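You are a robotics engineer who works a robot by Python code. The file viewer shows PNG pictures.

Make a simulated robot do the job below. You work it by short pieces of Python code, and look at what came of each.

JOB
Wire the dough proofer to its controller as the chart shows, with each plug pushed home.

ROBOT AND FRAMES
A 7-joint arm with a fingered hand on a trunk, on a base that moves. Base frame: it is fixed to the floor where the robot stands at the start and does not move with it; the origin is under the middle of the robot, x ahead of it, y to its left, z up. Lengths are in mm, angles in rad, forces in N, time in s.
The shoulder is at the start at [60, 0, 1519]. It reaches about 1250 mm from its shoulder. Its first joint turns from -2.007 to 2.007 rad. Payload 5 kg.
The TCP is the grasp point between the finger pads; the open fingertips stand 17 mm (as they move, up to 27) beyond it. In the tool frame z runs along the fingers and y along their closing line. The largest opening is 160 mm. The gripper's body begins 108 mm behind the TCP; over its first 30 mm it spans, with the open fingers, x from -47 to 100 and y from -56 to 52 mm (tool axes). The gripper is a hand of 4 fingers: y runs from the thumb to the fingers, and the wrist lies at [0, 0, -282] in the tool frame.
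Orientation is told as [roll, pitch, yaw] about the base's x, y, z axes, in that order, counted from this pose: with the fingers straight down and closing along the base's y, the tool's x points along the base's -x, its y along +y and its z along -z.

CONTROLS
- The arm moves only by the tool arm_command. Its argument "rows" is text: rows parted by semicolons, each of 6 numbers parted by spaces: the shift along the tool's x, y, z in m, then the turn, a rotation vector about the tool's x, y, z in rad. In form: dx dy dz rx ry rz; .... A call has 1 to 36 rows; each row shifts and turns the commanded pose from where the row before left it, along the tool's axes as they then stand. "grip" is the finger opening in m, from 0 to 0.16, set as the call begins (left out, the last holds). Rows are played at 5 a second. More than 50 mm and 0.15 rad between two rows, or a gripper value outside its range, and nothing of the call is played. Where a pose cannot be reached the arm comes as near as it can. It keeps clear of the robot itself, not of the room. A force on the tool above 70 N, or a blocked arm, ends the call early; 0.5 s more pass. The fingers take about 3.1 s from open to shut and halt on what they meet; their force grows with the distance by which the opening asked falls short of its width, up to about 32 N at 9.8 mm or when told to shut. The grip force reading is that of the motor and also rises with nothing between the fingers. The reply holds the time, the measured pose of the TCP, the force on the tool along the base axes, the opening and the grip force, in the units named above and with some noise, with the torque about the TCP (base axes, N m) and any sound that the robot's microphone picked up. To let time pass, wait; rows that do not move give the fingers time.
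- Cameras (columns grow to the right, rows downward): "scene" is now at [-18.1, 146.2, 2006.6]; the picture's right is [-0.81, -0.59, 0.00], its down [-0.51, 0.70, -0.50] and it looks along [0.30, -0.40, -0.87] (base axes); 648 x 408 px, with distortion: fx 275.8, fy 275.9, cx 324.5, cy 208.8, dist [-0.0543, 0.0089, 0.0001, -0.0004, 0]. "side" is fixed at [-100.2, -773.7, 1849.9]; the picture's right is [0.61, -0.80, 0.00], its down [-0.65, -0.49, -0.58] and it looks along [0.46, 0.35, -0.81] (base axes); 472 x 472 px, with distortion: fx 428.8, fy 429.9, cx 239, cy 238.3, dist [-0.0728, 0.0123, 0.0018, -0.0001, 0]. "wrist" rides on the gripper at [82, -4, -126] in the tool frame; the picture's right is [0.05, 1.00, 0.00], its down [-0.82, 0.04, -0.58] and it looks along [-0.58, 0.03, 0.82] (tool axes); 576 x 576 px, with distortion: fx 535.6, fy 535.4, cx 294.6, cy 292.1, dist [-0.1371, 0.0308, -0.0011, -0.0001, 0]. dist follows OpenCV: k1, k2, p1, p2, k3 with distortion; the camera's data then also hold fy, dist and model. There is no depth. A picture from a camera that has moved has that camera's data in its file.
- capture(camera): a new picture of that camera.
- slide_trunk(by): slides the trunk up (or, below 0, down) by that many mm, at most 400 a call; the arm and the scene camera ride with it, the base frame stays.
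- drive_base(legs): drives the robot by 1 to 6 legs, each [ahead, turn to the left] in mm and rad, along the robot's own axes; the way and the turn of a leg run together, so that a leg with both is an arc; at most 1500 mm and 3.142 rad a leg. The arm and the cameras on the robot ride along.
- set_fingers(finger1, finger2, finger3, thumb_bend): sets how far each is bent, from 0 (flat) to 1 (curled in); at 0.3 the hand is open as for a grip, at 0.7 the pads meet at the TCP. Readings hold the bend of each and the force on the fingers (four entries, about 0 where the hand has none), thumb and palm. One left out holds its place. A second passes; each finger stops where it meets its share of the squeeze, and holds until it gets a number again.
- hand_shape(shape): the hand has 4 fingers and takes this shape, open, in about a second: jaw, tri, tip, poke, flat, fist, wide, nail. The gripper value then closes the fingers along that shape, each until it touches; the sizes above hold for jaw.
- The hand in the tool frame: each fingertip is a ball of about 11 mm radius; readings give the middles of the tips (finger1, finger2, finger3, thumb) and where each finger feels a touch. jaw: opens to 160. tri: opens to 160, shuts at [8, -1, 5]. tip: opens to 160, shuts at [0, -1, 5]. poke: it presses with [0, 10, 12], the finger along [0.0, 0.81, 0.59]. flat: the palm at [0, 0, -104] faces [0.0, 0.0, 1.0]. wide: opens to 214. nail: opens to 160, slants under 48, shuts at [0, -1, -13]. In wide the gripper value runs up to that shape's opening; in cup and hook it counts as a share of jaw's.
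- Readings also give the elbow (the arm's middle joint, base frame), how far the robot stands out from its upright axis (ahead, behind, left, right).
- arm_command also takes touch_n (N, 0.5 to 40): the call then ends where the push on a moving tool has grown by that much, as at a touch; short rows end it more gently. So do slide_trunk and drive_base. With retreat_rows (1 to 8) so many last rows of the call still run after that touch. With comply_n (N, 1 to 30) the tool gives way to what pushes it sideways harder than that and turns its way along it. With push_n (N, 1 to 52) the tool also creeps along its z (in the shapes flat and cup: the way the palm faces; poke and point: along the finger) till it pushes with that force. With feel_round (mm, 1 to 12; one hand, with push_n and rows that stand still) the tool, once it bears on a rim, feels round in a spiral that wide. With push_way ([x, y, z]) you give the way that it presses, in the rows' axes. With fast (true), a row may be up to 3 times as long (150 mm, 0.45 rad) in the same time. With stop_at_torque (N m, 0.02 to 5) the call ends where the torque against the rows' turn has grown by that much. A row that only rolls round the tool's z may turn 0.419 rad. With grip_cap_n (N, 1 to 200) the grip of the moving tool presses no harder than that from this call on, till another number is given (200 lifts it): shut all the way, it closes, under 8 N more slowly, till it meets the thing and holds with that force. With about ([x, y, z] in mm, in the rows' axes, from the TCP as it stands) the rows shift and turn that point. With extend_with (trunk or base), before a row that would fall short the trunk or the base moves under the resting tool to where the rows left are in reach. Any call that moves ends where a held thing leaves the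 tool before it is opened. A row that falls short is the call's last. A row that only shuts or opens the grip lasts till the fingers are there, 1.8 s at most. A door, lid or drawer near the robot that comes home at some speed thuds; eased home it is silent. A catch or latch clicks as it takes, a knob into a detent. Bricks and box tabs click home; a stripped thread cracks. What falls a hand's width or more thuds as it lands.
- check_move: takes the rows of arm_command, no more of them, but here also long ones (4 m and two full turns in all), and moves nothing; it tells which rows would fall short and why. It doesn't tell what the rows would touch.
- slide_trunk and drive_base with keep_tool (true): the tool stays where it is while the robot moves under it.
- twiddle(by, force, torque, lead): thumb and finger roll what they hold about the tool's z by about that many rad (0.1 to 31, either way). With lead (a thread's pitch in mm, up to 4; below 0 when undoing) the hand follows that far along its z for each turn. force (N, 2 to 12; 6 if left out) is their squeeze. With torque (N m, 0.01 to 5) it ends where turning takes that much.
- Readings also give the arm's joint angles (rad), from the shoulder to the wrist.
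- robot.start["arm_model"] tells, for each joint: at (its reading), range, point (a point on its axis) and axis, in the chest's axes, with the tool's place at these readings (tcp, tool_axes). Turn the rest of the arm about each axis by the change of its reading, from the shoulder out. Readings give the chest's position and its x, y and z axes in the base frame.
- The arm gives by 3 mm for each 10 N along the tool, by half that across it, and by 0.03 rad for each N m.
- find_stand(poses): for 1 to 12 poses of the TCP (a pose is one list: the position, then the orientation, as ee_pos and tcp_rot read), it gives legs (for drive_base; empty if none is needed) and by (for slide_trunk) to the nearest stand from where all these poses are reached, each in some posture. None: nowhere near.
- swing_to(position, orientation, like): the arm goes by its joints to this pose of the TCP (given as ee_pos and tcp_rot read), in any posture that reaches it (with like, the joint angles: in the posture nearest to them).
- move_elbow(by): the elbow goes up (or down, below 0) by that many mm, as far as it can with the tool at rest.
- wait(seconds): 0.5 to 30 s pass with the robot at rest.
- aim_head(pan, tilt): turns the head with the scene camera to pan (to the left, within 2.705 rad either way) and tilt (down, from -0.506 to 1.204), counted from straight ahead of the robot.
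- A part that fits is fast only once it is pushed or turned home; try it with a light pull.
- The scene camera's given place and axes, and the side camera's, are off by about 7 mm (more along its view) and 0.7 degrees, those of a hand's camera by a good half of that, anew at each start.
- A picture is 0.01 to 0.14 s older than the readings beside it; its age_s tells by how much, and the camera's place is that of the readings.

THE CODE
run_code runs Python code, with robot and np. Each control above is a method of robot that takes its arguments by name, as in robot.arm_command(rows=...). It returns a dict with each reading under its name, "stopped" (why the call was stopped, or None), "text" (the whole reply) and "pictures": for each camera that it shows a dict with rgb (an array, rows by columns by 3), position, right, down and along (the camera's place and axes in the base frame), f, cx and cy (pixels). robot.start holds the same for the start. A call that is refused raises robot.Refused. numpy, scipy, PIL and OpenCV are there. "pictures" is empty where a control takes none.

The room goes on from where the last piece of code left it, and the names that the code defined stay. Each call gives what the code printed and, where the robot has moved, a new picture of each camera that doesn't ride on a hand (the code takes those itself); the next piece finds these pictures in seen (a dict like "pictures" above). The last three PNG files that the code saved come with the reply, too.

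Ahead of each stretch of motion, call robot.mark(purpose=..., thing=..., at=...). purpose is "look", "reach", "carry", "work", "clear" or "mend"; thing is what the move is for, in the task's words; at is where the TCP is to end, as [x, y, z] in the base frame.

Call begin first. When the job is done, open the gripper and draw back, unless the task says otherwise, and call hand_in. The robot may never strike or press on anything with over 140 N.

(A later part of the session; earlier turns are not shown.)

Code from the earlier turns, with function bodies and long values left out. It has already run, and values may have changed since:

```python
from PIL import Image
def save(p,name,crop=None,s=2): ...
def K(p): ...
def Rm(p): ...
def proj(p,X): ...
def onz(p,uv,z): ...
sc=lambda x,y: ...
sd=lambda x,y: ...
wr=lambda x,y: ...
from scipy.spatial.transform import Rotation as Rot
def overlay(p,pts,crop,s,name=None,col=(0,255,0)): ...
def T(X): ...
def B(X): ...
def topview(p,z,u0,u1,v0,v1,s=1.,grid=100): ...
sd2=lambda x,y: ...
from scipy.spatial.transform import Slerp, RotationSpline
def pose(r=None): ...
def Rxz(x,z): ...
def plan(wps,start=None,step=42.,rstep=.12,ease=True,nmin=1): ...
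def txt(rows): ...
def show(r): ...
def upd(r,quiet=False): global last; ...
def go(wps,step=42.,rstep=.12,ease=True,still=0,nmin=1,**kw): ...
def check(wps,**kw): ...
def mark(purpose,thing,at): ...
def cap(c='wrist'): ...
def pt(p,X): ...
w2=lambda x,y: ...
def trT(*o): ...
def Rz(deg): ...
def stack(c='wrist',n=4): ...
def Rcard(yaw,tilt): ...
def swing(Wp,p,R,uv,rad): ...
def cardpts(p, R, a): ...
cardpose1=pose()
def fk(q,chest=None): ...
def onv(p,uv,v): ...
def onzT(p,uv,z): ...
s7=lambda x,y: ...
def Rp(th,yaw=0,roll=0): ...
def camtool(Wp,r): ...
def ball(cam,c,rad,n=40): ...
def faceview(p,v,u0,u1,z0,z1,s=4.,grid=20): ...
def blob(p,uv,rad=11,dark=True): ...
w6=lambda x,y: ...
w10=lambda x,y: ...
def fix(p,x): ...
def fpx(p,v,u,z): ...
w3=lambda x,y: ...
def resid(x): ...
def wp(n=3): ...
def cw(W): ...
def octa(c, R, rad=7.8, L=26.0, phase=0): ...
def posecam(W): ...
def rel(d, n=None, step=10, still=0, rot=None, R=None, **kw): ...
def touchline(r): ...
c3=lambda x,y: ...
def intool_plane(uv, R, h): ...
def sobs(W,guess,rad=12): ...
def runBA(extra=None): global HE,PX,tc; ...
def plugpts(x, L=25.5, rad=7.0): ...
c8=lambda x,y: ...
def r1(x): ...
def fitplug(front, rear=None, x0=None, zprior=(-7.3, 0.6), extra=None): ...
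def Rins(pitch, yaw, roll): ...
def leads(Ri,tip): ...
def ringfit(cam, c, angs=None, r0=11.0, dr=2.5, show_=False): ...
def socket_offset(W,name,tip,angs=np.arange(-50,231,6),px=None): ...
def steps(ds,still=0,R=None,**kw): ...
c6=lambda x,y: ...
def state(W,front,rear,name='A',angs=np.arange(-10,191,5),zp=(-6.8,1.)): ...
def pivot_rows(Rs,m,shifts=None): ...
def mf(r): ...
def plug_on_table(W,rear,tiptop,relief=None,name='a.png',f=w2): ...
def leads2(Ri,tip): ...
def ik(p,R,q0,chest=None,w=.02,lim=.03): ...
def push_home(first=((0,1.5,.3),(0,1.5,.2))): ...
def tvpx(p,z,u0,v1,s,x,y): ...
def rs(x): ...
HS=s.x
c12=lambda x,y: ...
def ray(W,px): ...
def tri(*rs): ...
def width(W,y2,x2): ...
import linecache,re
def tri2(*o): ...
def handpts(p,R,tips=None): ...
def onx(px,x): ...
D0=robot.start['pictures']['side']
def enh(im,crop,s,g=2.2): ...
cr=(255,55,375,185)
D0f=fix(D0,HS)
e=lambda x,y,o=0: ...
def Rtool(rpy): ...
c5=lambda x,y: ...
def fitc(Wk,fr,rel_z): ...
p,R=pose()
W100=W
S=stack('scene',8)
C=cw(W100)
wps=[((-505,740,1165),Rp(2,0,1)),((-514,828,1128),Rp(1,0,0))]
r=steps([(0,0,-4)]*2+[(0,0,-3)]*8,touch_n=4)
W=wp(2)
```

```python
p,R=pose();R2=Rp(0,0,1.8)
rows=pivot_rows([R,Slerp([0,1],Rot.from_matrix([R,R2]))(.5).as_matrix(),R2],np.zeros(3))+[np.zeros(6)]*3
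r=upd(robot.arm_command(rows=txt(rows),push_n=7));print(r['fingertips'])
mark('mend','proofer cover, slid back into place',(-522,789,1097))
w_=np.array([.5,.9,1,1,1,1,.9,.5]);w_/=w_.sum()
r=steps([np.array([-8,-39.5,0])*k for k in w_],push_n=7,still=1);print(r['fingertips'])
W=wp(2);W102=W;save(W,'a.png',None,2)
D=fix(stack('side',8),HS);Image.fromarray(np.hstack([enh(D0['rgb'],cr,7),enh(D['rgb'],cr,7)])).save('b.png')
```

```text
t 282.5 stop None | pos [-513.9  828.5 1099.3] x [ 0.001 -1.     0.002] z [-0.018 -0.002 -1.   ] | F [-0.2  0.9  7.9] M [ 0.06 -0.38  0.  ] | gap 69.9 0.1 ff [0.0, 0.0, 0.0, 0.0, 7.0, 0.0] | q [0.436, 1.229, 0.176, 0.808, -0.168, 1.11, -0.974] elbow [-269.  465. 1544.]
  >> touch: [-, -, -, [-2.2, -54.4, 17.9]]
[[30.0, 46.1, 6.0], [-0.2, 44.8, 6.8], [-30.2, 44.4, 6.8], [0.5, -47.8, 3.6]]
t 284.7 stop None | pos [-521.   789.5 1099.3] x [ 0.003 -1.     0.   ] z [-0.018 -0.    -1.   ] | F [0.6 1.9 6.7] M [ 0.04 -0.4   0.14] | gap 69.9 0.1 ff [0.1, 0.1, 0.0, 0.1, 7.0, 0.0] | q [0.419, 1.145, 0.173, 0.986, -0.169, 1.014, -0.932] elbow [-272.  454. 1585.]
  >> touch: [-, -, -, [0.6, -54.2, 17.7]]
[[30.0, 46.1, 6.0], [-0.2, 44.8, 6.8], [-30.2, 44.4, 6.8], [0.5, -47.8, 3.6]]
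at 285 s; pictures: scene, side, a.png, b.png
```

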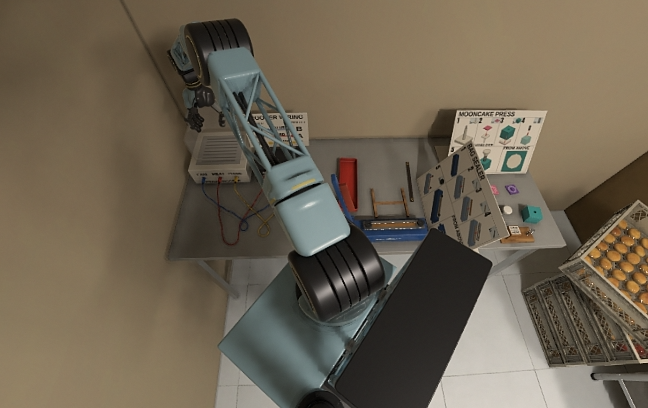

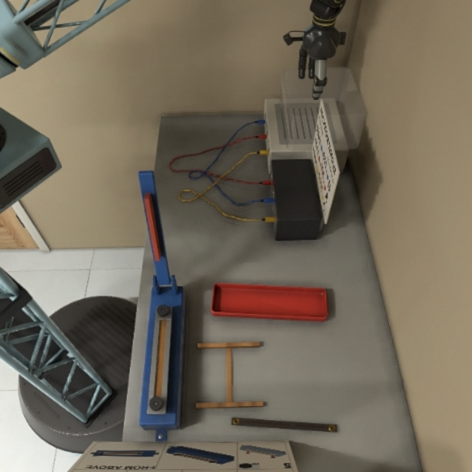

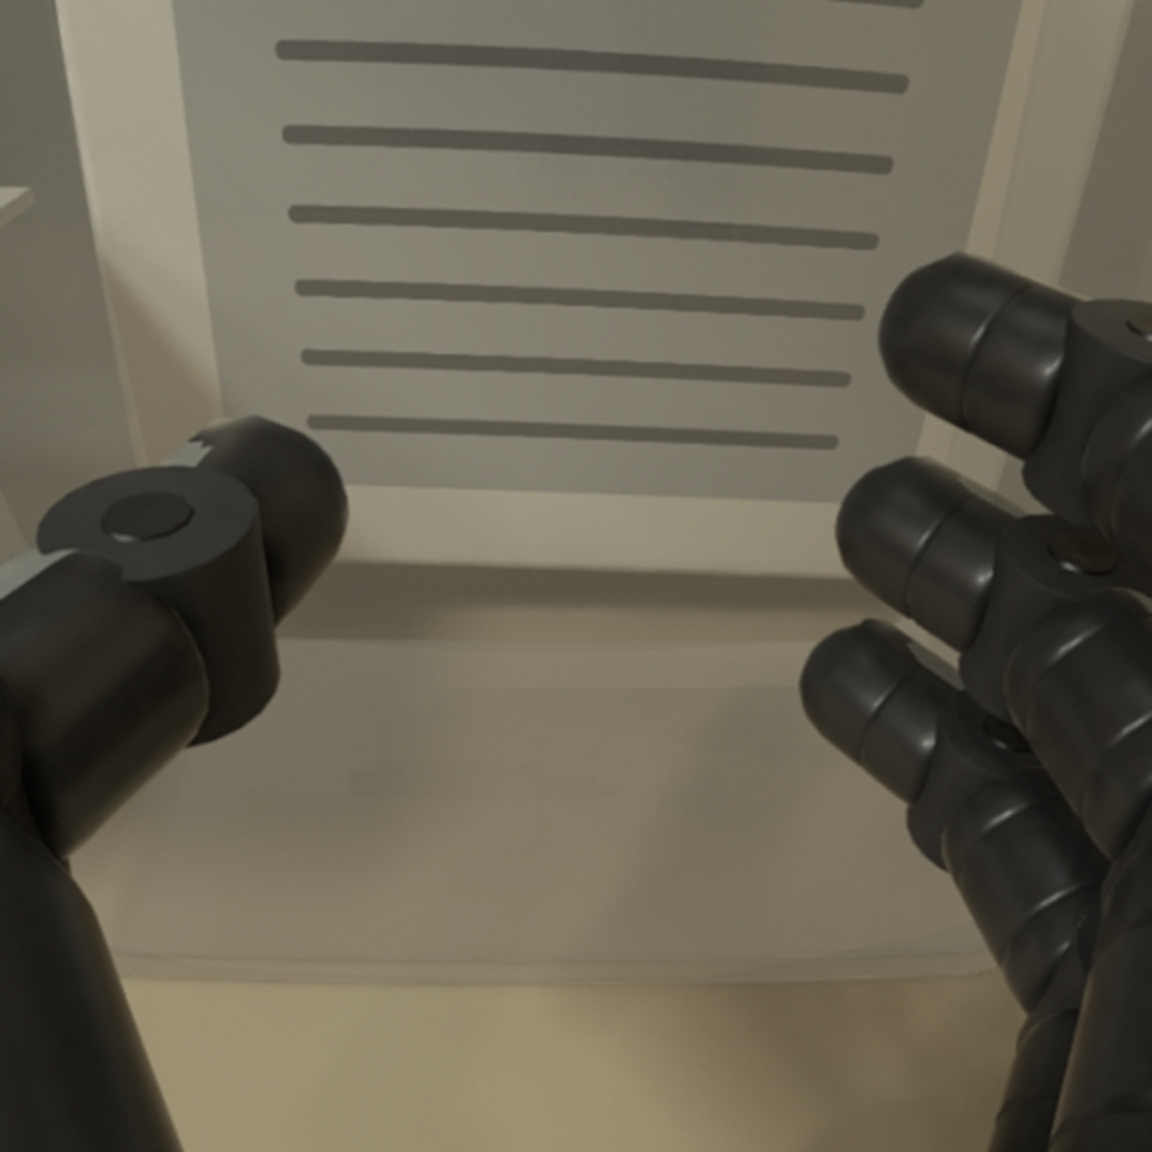

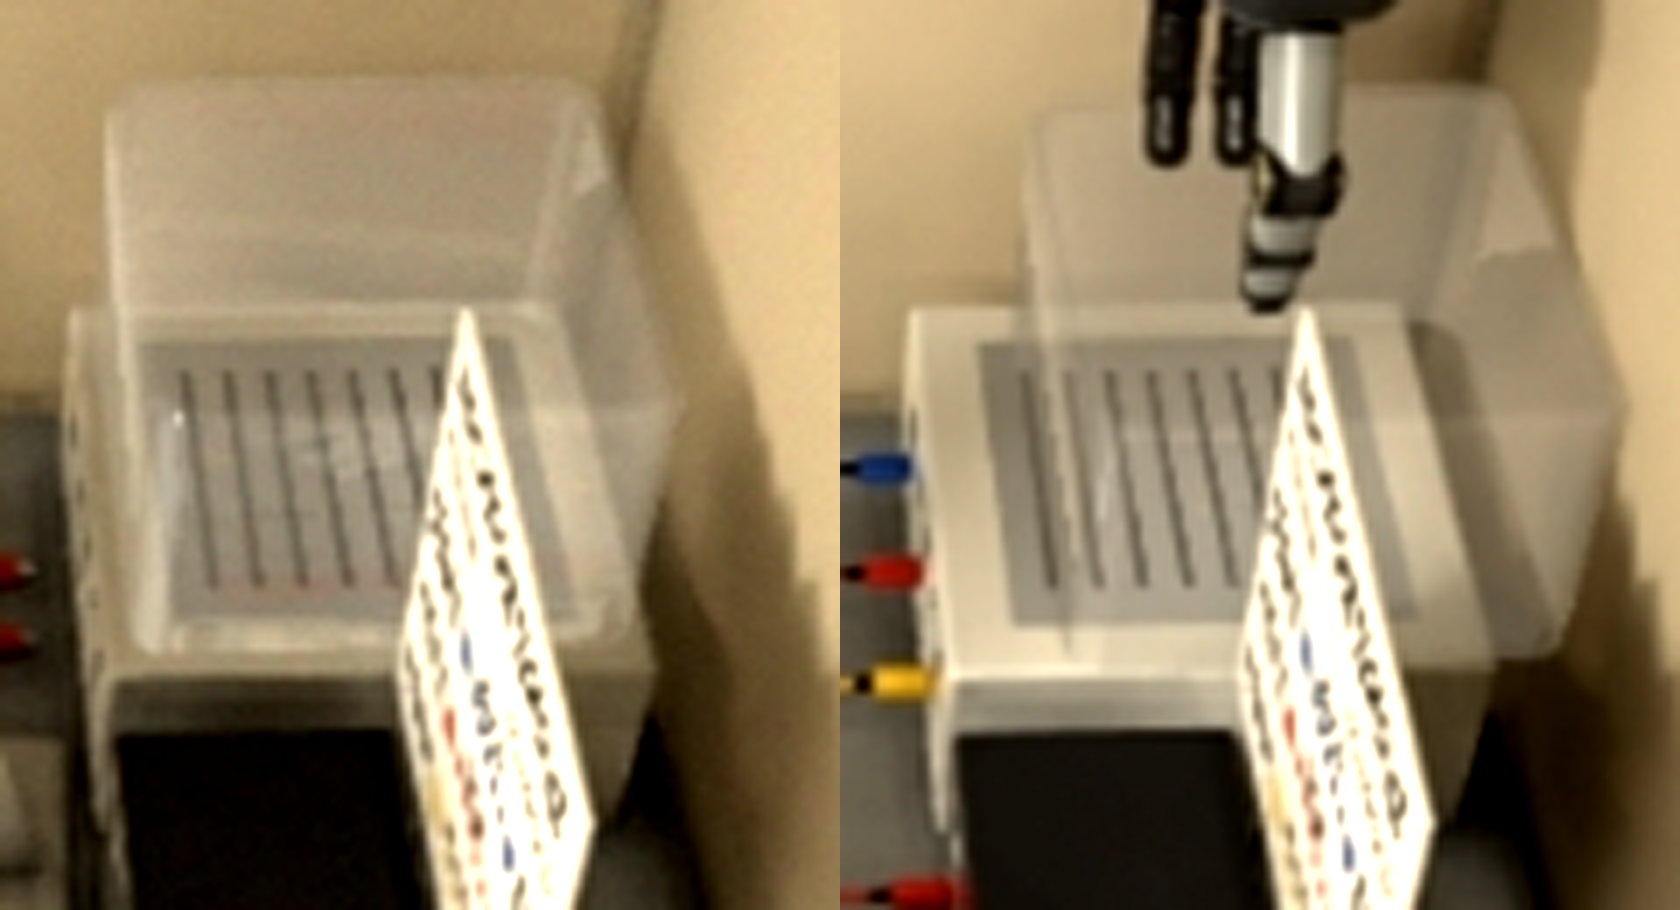

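```python
mark('mend','proofer cover, pushed out of place',(-516,832,1098))
r=go([((-520,795,1113),Rp(0,0,1.2)),((-516,826,1114),Rp(0,0,.5)),((-516,832,1106),Rp(0,0,.5))],step=7,grip=0.16,still=2);print(r['fingertips'])
r=steps([(0,0,-2.5)]*5,touch_n=4);print(r['fingertips'])
r=upd(robot.arm_command(rows=txt(np.zeros((3,6))),push_n=8));print(r['fingertips'])
W=wp(2);W103=W;save(W,'a.png',None,2)
```

```text
t 287.6 stop None | pos [-517.   830.4 1101.9] x [ 0.003 -1.     0.   ] z [-0.016 -0.    -1.   ] | F [-0.2 -0.2  0.2] M [-0.01 -0.02  0.03] | gap 159.8 0.1 ff [0.0, 0.0, 0.1, 0.1, 0.0, 0.0] | q [0.433, 1.232, 0.175, 0.789, -0.166, 1.122, -0.977] elbow [-272.  469. 1541.]
[[29.8, 90.0, 5.2], [0.3, 91.3, 6.1], [-29.8, 91.2, 6.2], [-0.1, -93.4, 3.2]]
t 289.1 stop stopped in row 5: the force on the tool changed by as much as was asked; the commanded pose now lies on the row's line, as far along as the tool got | pos [-517.1  831.2 1095.4] x [ 0.001 -1.    -0.001] z [-0.009  0.001 -1.   ] | F [-0.7 -0.4  0.9] M [-0.01 -0.12  0.  ] | gap 159.3 0.1 ff [0.1, 0.0, 0.0, 0.1, 1.2, 0.0] | q [0.428, 1.246, 0.169, 0.771, -0.169, 1.129, -0.976] elbow [-274.  466. 1535.]
  >> touch: [-, -, -, [0.4, -92.8, 15.2]]
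[[29.8, 90.0, 5.2], [0.3, 91.3, 6.1], [-29.8, 91.2, 6.2], [-0.1, -93.4, 3.2]]
t 290.2 stop None | pos [-517.6  830.8 1095.3] x [ 0.001 -1.    -0.   ] z [-0.008 -0.    -1.   ] | F [ 0.7 -1.1  6.2] M [-0.02 -0.18  0.03] | gap 159.2 0.1 ff [1.0, 0.6, 0.6, 0.0, 4.0, 0.0] | q [0.428, 1.248, 0.169, 0.771, -0.169, 1.126, -0.976] elbow [-274.  466. 1535.]
  >> touch: [[29.3, 91.6, 16.8], [-0.2, 91.3, 16.7], [-30.1, 90.7, 15.7], [-0.3, -94.0, 14.2]]
[[29.8, 90.0, 5.2], [0.3, 91.3, 6.1], [-29.8, 91.2, 6.2], [0.2, -93.7, 3.3]]
at 290 s; pictures: scene, side, a.png
```

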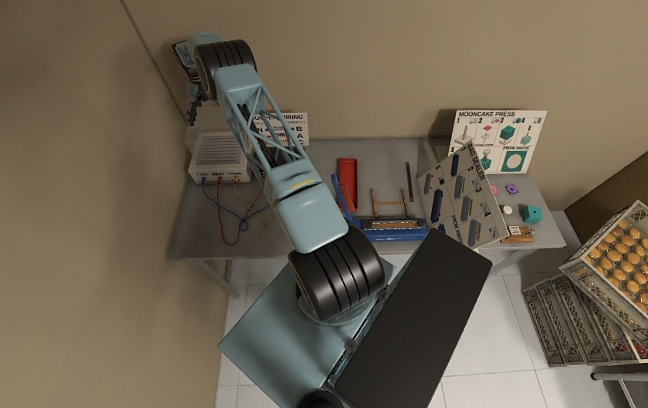

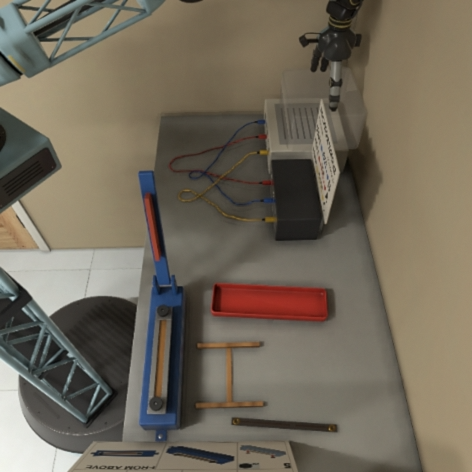

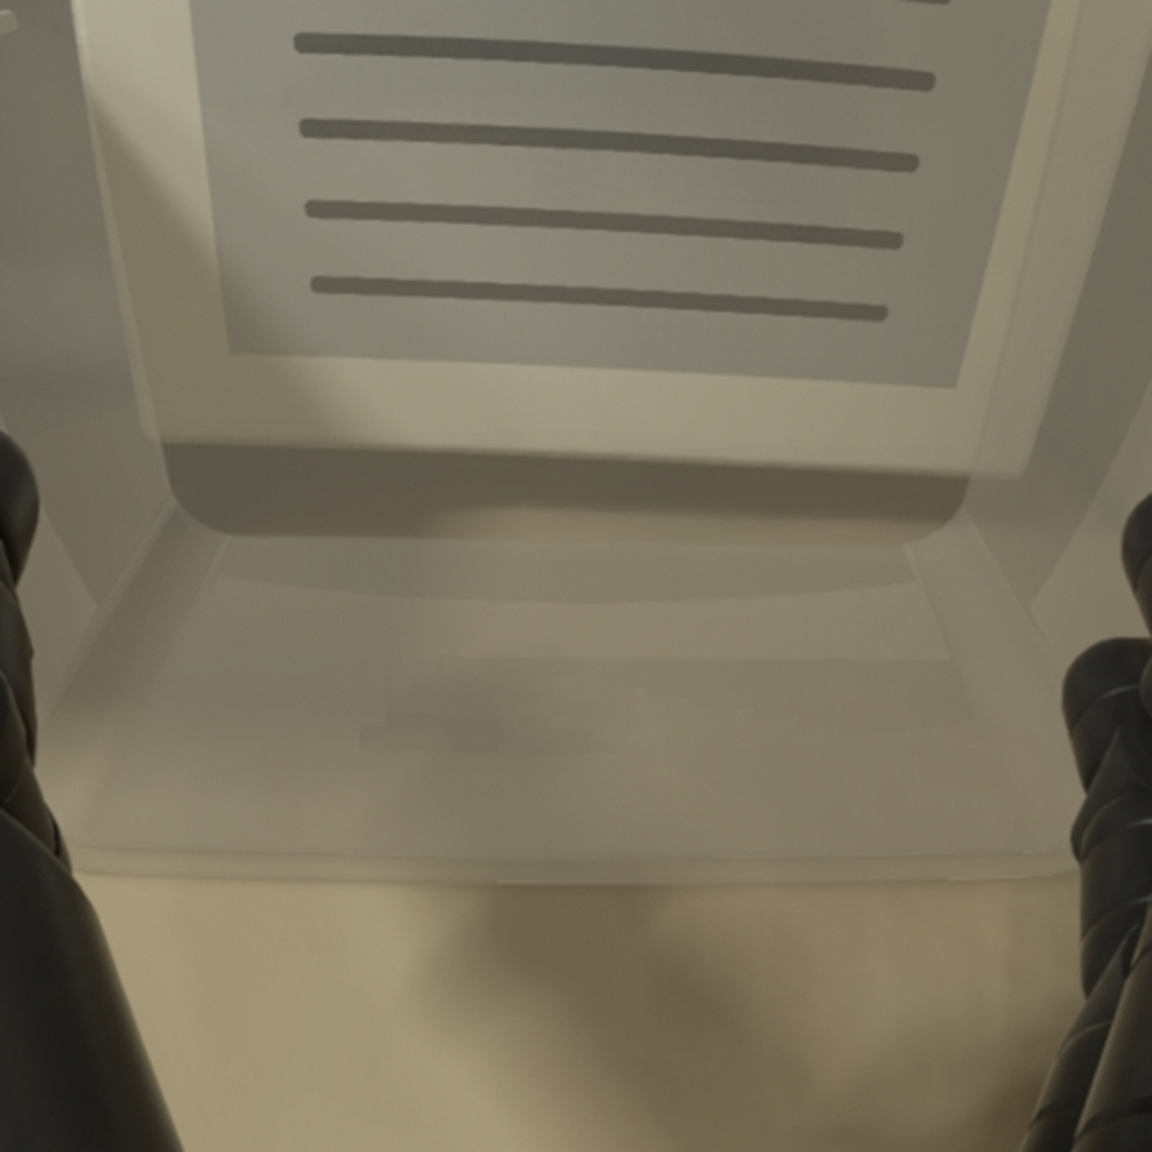

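```python
mark('mend','proofer cover, slid back into place',(-525,791,1095))
r=steps([np.array([-8,-39.5,0])*k for k in(.06,.1,.11,.11)],push_n=8);print(r['fingertips'])
W=wp(2);W104=W;save(W,'a.png',None,2)
for Wk,q in[(W103,(560,541))]: print(onzT(cw(Wk),w2(*q),950))
```

```text
t 291.5 stop None | pos [-519.   819.  1095.1] x [ 0.004 -1.    -0.005] z [-0.007  0.005 -1.   ] | F [-0.   2.7  7.5] M [ 0.05 -0.22  0.06] | gap 159.9 0.1 ff [0.5, 0.9, 1.0, 0.0, 4.9, 0.0] | q [0.421, 1.213, 0.166, 0.848, -0.173, 1.086, -0.958] elbow [-275.  466. 1552.]
  >> touch: [[30.4, 91.2, 16.6], [0.8, 91.1, 16.4], [-29.6, 90.3, 15.8], [-0.6, -93.9, 15.3]]
[[29.8, 90.0, 5.2], [0.3, 91.3, 6.1], [-29.8, 91.1, 7.2], [-0.1, -93.2, 3.3]]
[-516.13   924.927  950.   ]
at 291 s; pictures: scene, side, a.png
```

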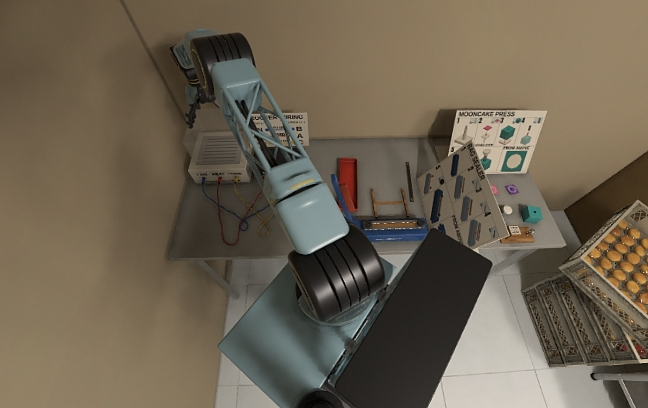

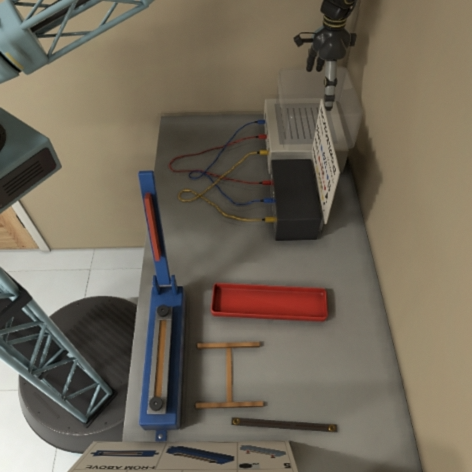

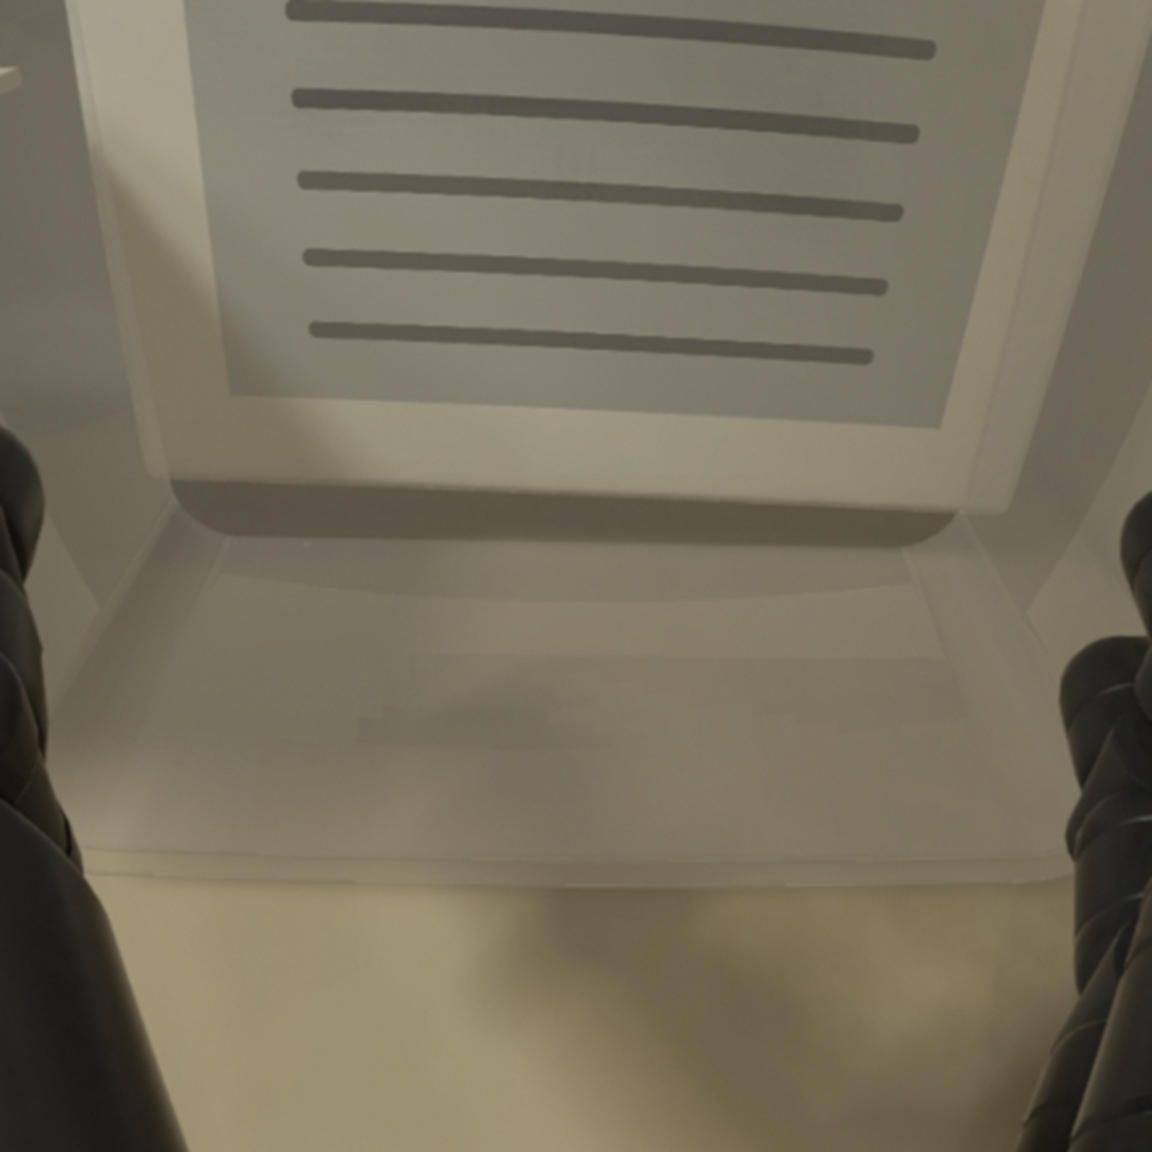

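```python
print(onzT(cw(W104),w2(560,541),950),onzT(cw(W104),w2(250,535),950),onzT(cw(W104),w2(880,546),950))
p,R=pose();ks=np.array([.12,.2,.2,.2,.18,.1])
Rs=[Rz(-1.0*c)@R for c in np.r_[0,np.cumsum(ks)]]
rows=pivot_rows(Rs,np.zeros(3),[np.array([-5,-26.5,0])*k for k in ks])+[np.zeros(6)]
r=upd(robot.arm_command(rows=txt(rows),push_n=8))
W=wp(2);W105=W;save(W,'a.png',None,2)
D=fix(stack('side',8),HS);Image.fromarray(np.hstack([enh(D0['rgb'],cr,7),enh(D['rgb'],cr,7)])).save('b.png')
```

```text
[-517.381  912.751  950.   ] [-423.807  915.041  950.   ] [-615.148  909.618  950.   ]
t 293.4 stop None | pos [-524.1  792.  1095.4] x [-0.015 -1.    -0.001] z [-0.007  0.001 -1.   ] | F [1.8 3.3 8.4] M [ 0.06 -0.28  0.16] | gap 158.6 0.1 ff [0.4, 1.0, 1.2, 0.1, 5.4, 0.0] | q [0.408, 1.159, 0.162, 0.963, -0.168, 1.025, -0.913] elbow [-276.  453. 1575.]
  >> touch: [[30.0, 91.2, 16.3], [0.1, 90.0, 16.7], [-30.7, 90.8, 15.4], [-0.1, -93.7, 14.5]]
at 293 s; pictures: scene, side, a.png, b.png
```

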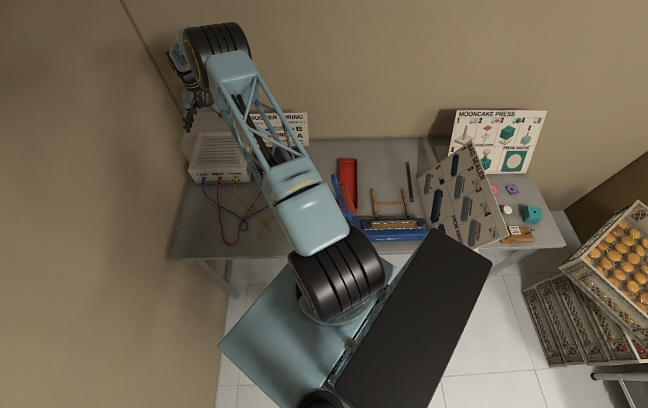

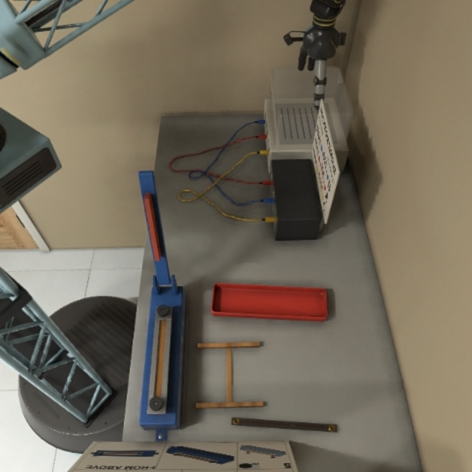

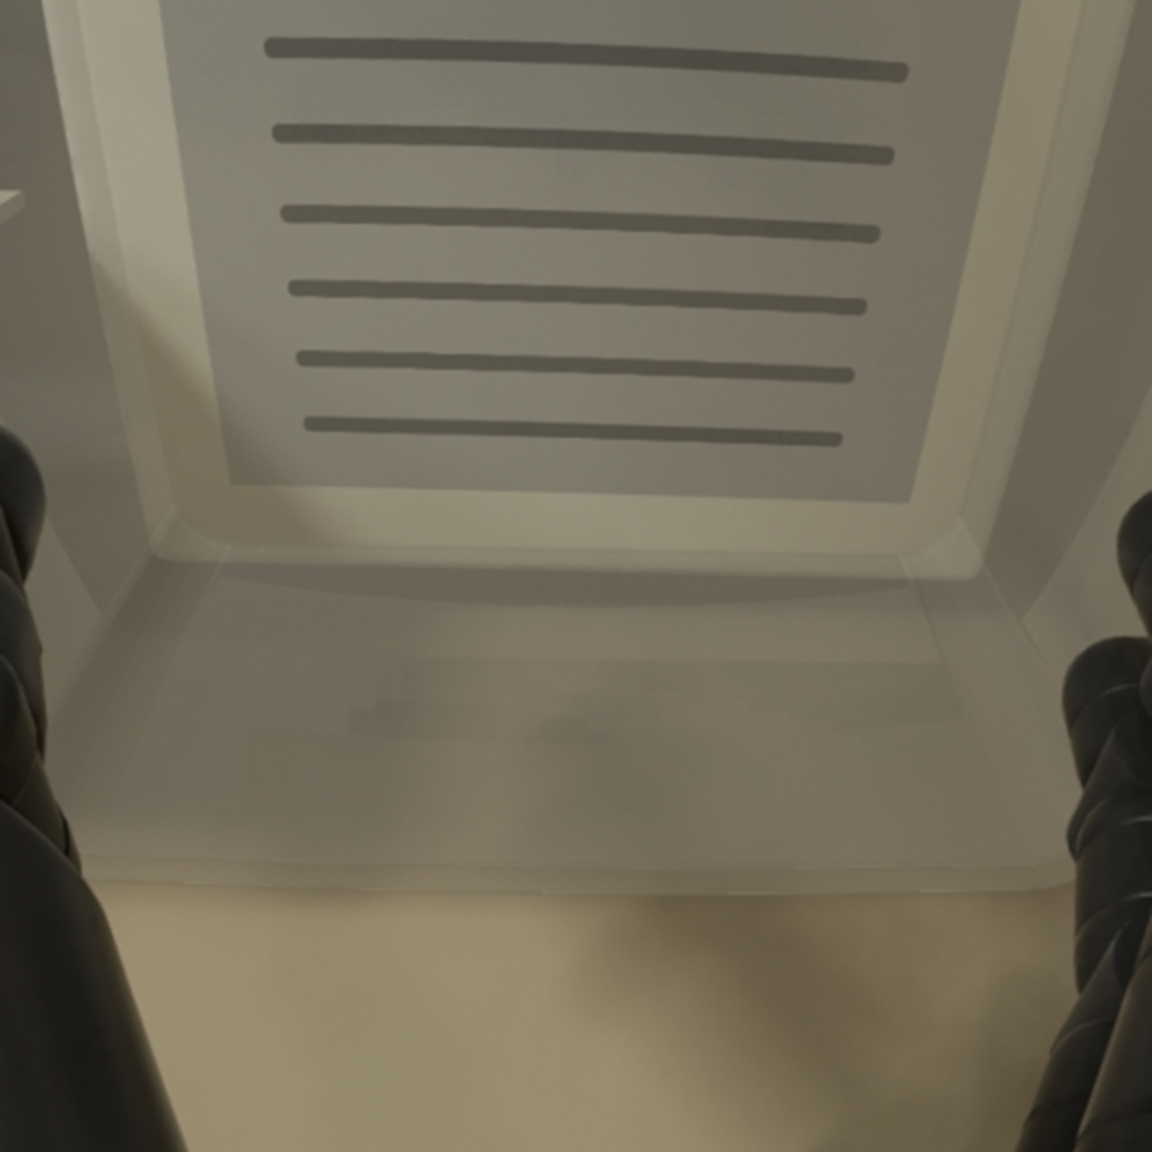

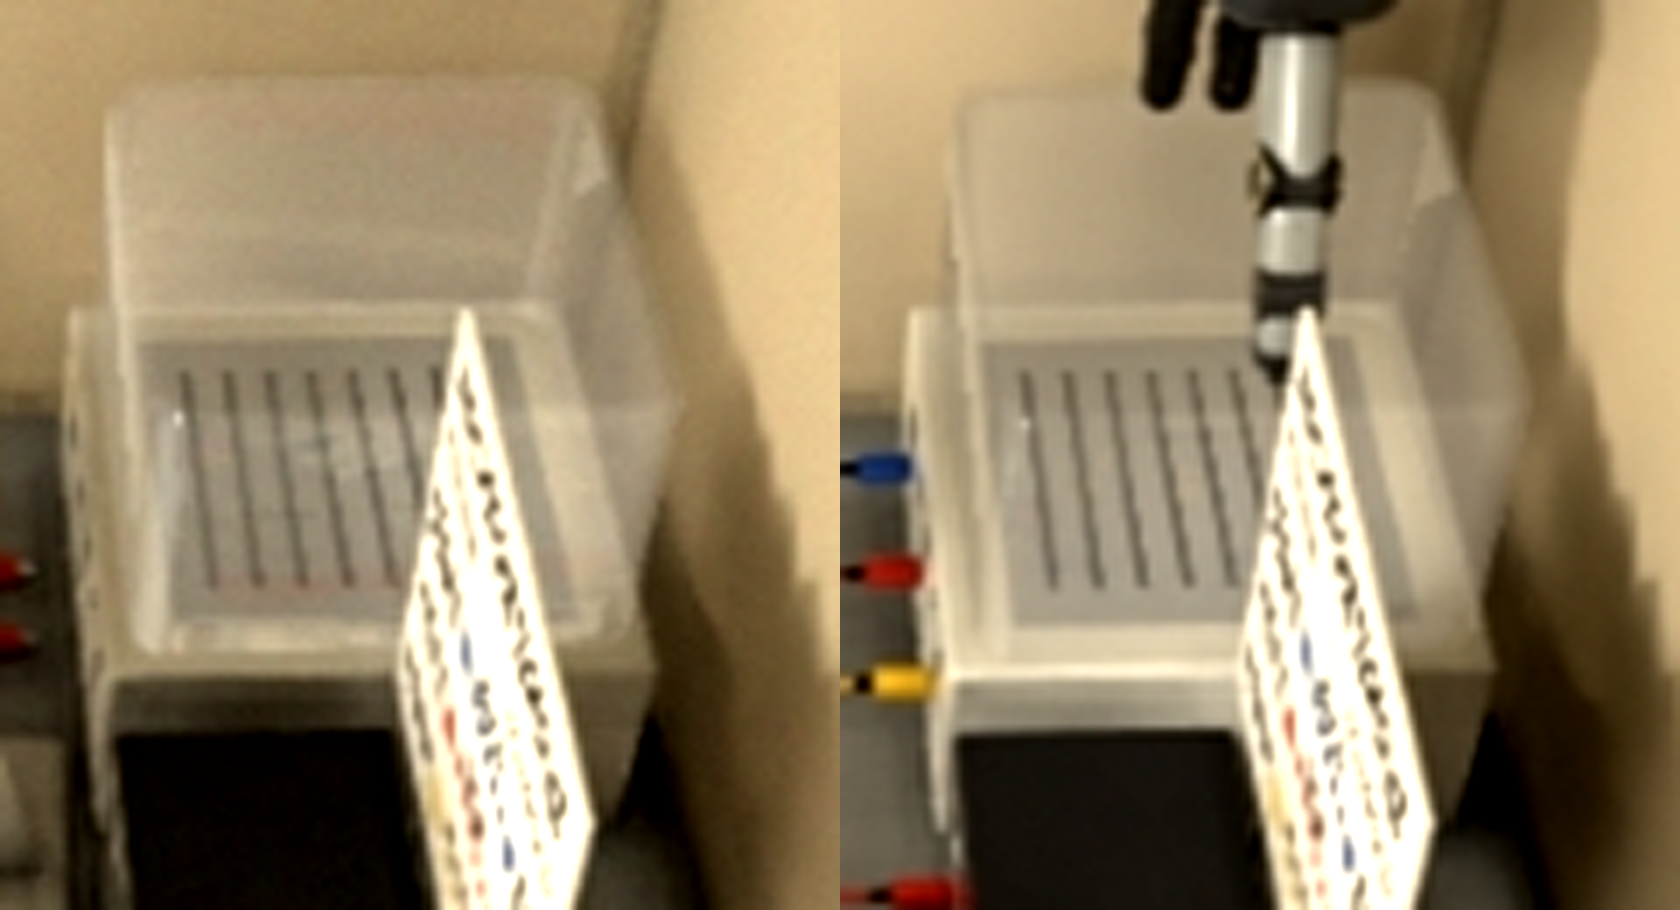

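```python
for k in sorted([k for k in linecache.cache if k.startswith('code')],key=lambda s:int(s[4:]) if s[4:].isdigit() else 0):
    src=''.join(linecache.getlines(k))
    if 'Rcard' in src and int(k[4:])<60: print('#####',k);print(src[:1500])
print(cardpose1)
S0=robot.start['pictures']['scene'];S=stack('scene',8)
save(D0,'a.png',(120,90,420,400),3.5);save(S,'b.png',(380,90,560,270),6)
Dn=stack('side',8);save(Dn,'c.png',(120,90,420,400),3.5)
```

```text
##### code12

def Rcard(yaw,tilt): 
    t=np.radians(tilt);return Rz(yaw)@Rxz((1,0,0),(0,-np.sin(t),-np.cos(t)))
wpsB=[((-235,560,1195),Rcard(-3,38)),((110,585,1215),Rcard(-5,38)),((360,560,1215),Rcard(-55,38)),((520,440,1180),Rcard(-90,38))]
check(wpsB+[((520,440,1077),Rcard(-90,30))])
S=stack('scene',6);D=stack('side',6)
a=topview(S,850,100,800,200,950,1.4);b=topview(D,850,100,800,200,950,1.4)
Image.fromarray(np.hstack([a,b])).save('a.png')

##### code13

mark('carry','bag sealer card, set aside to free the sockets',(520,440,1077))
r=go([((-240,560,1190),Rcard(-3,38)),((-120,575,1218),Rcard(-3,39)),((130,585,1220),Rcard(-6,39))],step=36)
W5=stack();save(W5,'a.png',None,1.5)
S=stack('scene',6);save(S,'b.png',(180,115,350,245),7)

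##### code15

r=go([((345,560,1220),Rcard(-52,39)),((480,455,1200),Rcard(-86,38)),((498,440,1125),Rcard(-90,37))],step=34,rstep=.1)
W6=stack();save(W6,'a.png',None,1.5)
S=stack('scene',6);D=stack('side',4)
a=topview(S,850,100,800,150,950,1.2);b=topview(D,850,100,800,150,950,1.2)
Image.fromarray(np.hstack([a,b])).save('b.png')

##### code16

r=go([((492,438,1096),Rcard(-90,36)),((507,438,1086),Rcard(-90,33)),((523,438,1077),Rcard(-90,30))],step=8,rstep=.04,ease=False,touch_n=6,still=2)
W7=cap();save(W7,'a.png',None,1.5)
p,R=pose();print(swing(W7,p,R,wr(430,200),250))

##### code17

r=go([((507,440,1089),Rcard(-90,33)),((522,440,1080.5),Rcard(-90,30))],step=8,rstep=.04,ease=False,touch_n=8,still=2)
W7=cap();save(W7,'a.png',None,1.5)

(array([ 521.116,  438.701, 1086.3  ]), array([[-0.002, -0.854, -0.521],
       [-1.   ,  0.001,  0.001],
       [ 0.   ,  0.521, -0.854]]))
at 293 s; pictures: a.png, b.png, c.png
```

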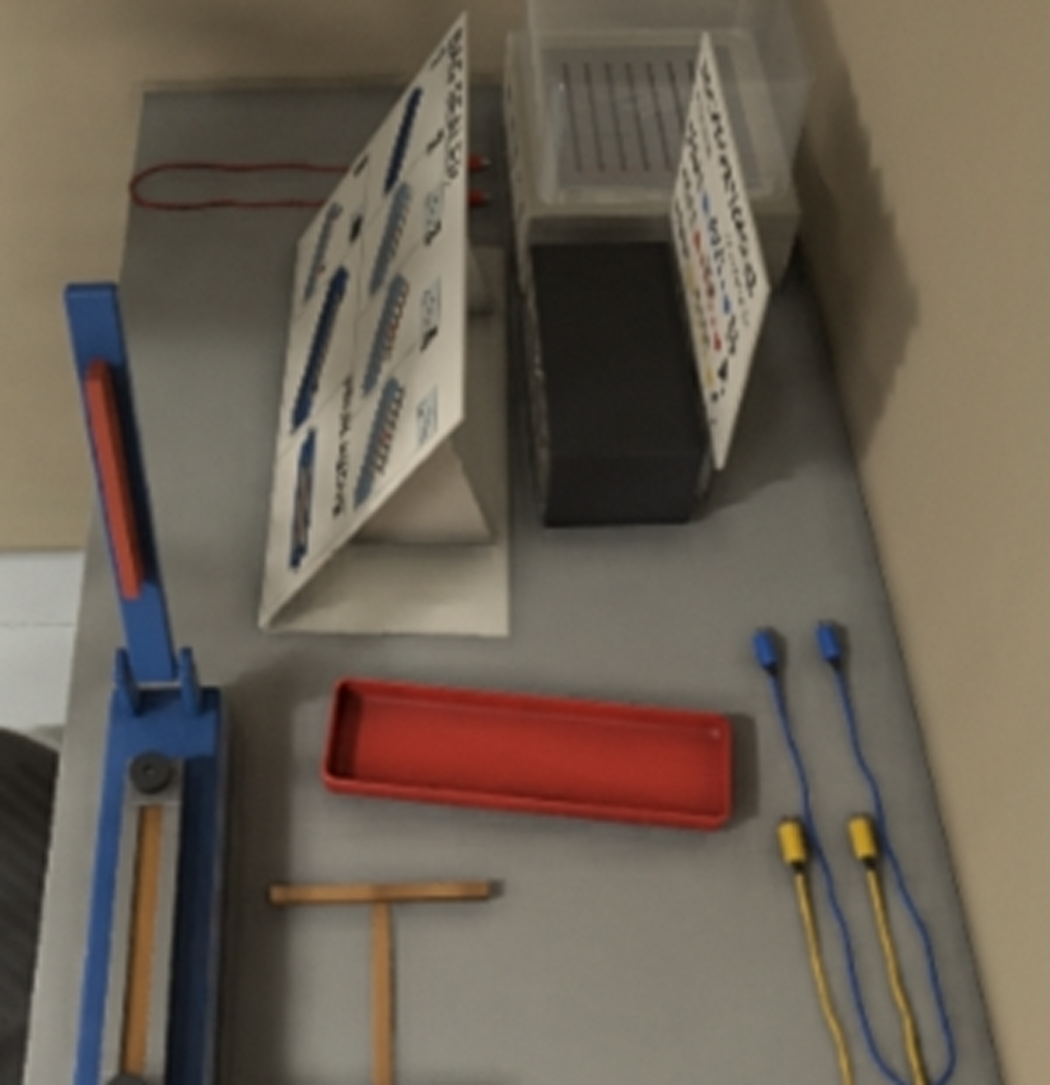

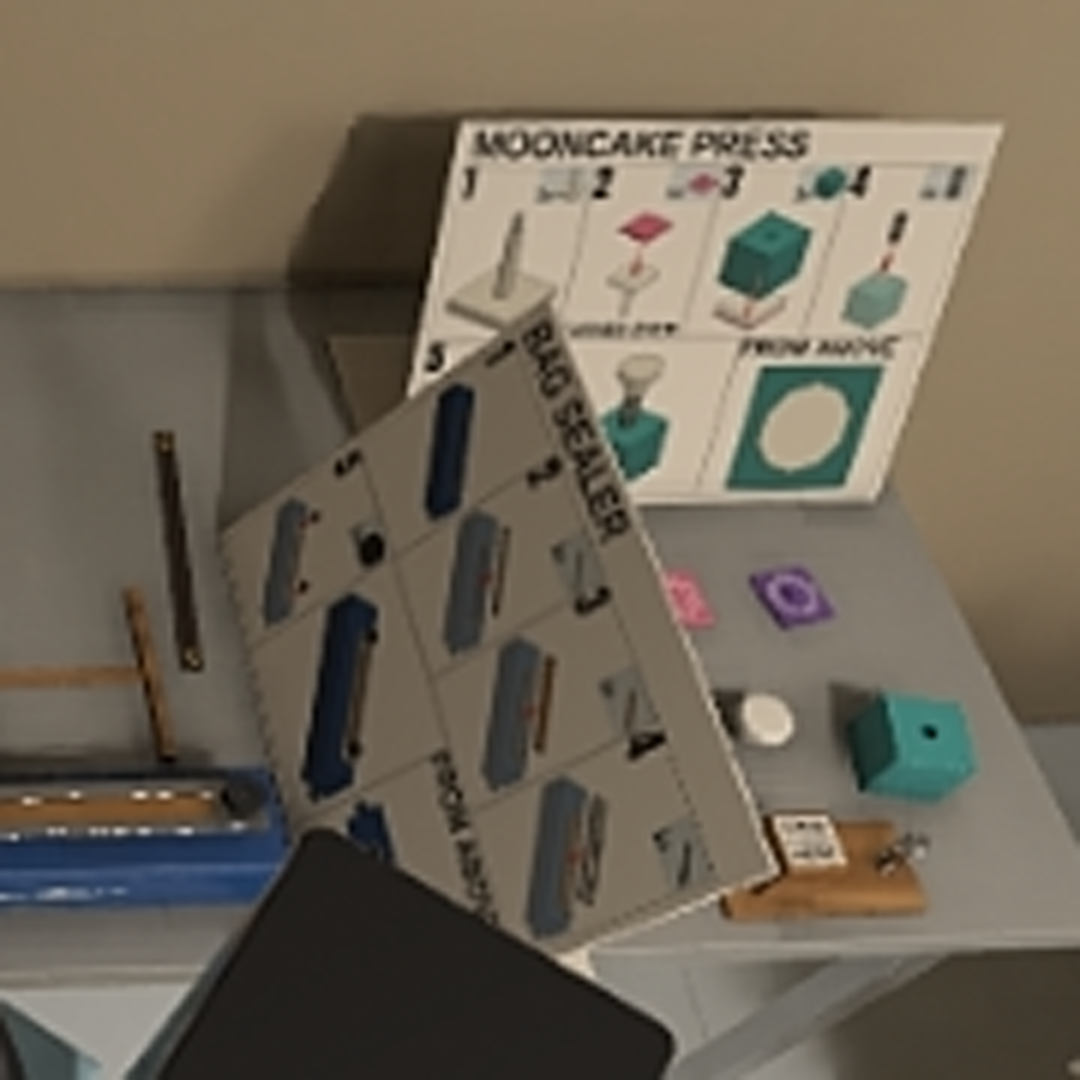

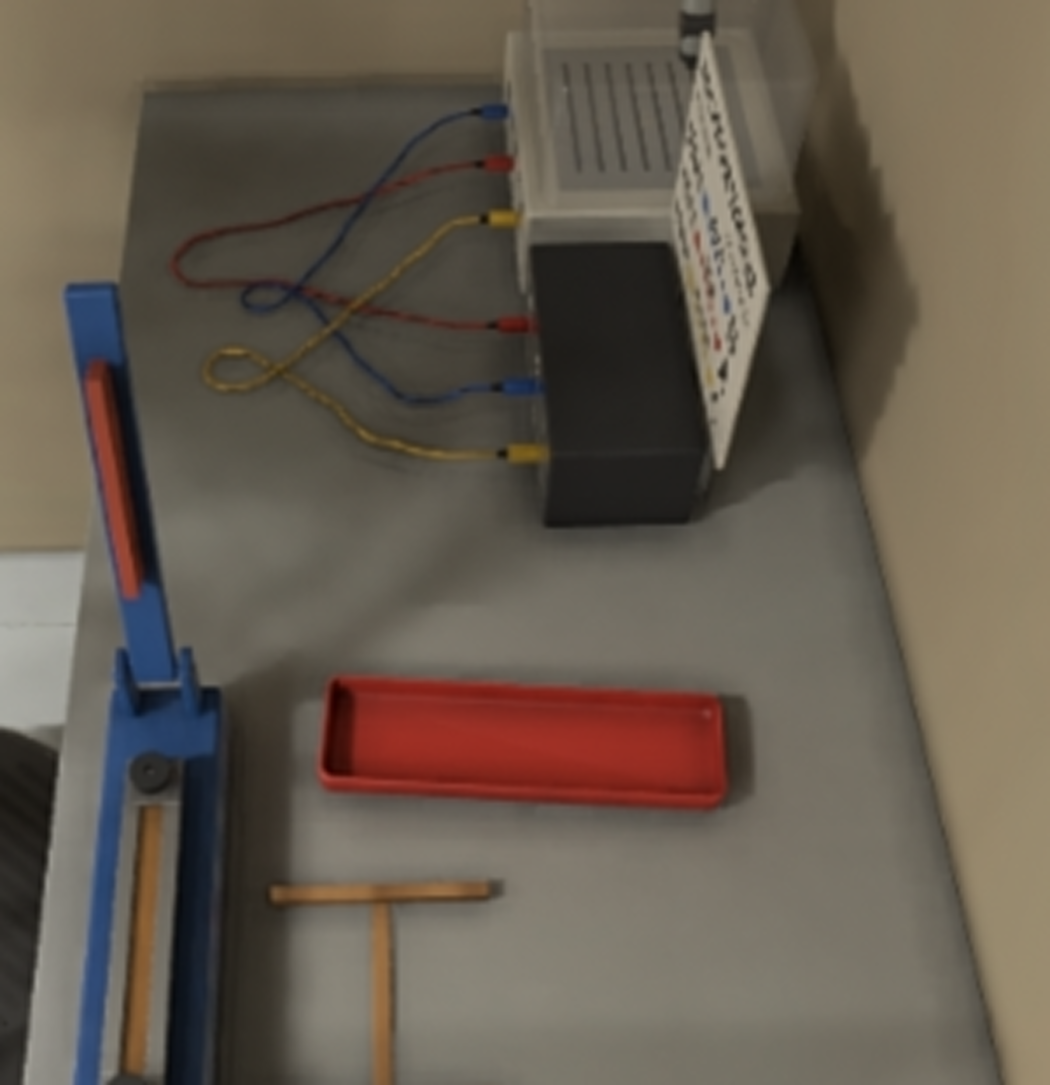

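```python
f35=lambda x,y:(120+(x+.5)/3.5-.5,90+(y+.5)/3.5-.5)
for n,q,z in[('top-left',(465,12),1110),('top-right',(465,418),1110),('front-right',(260,626),852),('rear-right',(509,635),852),('rear-left',(503,247),852),('front-left',(297,240),852)]: print(n,onzT(D0f,f35(*q),z).round(0))
for n,q in[('C relief end',(498,454)),('B',(492,387)),('A',(489,325)),('PROBE',(476,218))]: print(n,onzT(fix(Dn,HS),f35(*q),894).round(0))
for n,q in[('y cross',(278,372)),('b cross',(298,295)),('y/b',(335,328)),('y/r',(355,305))]: print(n,onzT(fix(Dn,HS),f35(*q),860).round(0))
f6=lambda x,y:(380+(x+.5)/6-.5,90+(y+.5)/6-.5)
for n,q,z in[('top far',(548,302),1110),('top near',(778,875),1110),('front far',(219,533),852),('strip end',(163,433),853)]: print(n,onzT(S,f6(*q),z).round(0))
Dx=fix(Dn,HS);Image.fromarray(topview(Dx,852,300,470,200,800,2,50)).save('a.png')
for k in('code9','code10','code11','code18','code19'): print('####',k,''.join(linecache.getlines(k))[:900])
```

```text
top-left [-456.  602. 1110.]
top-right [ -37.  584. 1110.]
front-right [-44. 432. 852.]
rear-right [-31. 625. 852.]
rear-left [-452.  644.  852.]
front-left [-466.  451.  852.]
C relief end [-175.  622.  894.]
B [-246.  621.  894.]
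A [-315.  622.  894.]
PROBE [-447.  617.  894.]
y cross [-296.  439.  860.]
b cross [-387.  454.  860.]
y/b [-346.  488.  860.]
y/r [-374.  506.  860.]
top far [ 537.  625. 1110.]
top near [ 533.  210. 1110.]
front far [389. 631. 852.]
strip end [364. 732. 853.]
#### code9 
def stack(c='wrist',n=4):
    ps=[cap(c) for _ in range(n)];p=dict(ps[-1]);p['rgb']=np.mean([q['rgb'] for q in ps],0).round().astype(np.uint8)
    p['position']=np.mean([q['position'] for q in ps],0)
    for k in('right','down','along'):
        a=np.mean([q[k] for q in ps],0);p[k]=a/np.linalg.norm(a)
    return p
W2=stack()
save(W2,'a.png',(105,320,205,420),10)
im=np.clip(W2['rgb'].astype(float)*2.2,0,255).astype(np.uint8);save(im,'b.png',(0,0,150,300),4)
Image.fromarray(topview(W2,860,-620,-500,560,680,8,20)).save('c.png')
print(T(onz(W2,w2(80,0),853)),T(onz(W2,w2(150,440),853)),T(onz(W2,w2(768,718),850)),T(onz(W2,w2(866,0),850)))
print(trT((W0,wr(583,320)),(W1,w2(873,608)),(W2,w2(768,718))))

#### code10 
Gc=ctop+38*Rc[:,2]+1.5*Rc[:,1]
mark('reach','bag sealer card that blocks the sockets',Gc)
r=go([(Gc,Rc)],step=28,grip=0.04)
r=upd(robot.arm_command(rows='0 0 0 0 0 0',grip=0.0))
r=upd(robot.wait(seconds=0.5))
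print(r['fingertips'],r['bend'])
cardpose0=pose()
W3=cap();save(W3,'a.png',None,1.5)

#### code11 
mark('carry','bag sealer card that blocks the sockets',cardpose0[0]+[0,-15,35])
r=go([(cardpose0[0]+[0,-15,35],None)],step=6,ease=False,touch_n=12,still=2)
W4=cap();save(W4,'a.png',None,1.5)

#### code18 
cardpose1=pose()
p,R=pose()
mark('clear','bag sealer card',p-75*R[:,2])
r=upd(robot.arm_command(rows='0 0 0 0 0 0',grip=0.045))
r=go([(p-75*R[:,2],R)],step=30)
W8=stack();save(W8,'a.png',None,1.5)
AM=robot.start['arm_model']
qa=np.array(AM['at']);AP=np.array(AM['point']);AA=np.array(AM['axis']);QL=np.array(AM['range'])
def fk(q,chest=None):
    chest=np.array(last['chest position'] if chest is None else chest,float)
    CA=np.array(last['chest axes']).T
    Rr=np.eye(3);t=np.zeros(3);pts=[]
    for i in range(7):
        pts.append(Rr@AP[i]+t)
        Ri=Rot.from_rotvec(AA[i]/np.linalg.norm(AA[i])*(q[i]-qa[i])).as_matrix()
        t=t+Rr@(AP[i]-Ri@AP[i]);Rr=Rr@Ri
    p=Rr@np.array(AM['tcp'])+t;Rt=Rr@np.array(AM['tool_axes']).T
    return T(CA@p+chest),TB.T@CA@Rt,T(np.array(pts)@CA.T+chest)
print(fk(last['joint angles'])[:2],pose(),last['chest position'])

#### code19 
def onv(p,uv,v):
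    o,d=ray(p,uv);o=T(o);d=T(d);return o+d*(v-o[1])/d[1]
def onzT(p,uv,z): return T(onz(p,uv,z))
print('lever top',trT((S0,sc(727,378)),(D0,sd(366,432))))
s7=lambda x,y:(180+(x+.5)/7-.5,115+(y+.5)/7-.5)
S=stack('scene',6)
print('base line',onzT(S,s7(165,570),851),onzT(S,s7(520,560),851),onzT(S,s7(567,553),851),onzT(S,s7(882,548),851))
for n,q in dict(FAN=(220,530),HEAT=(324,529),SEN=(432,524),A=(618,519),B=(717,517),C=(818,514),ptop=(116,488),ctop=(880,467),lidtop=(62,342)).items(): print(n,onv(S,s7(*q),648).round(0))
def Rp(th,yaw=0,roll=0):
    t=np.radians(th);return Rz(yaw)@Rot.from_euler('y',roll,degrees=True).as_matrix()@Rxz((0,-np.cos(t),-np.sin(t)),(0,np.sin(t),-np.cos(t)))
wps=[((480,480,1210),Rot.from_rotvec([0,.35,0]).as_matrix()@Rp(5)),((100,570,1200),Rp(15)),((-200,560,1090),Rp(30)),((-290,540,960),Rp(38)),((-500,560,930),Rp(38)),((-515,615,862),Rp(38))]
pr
at 293 s; pictures: a.png
```

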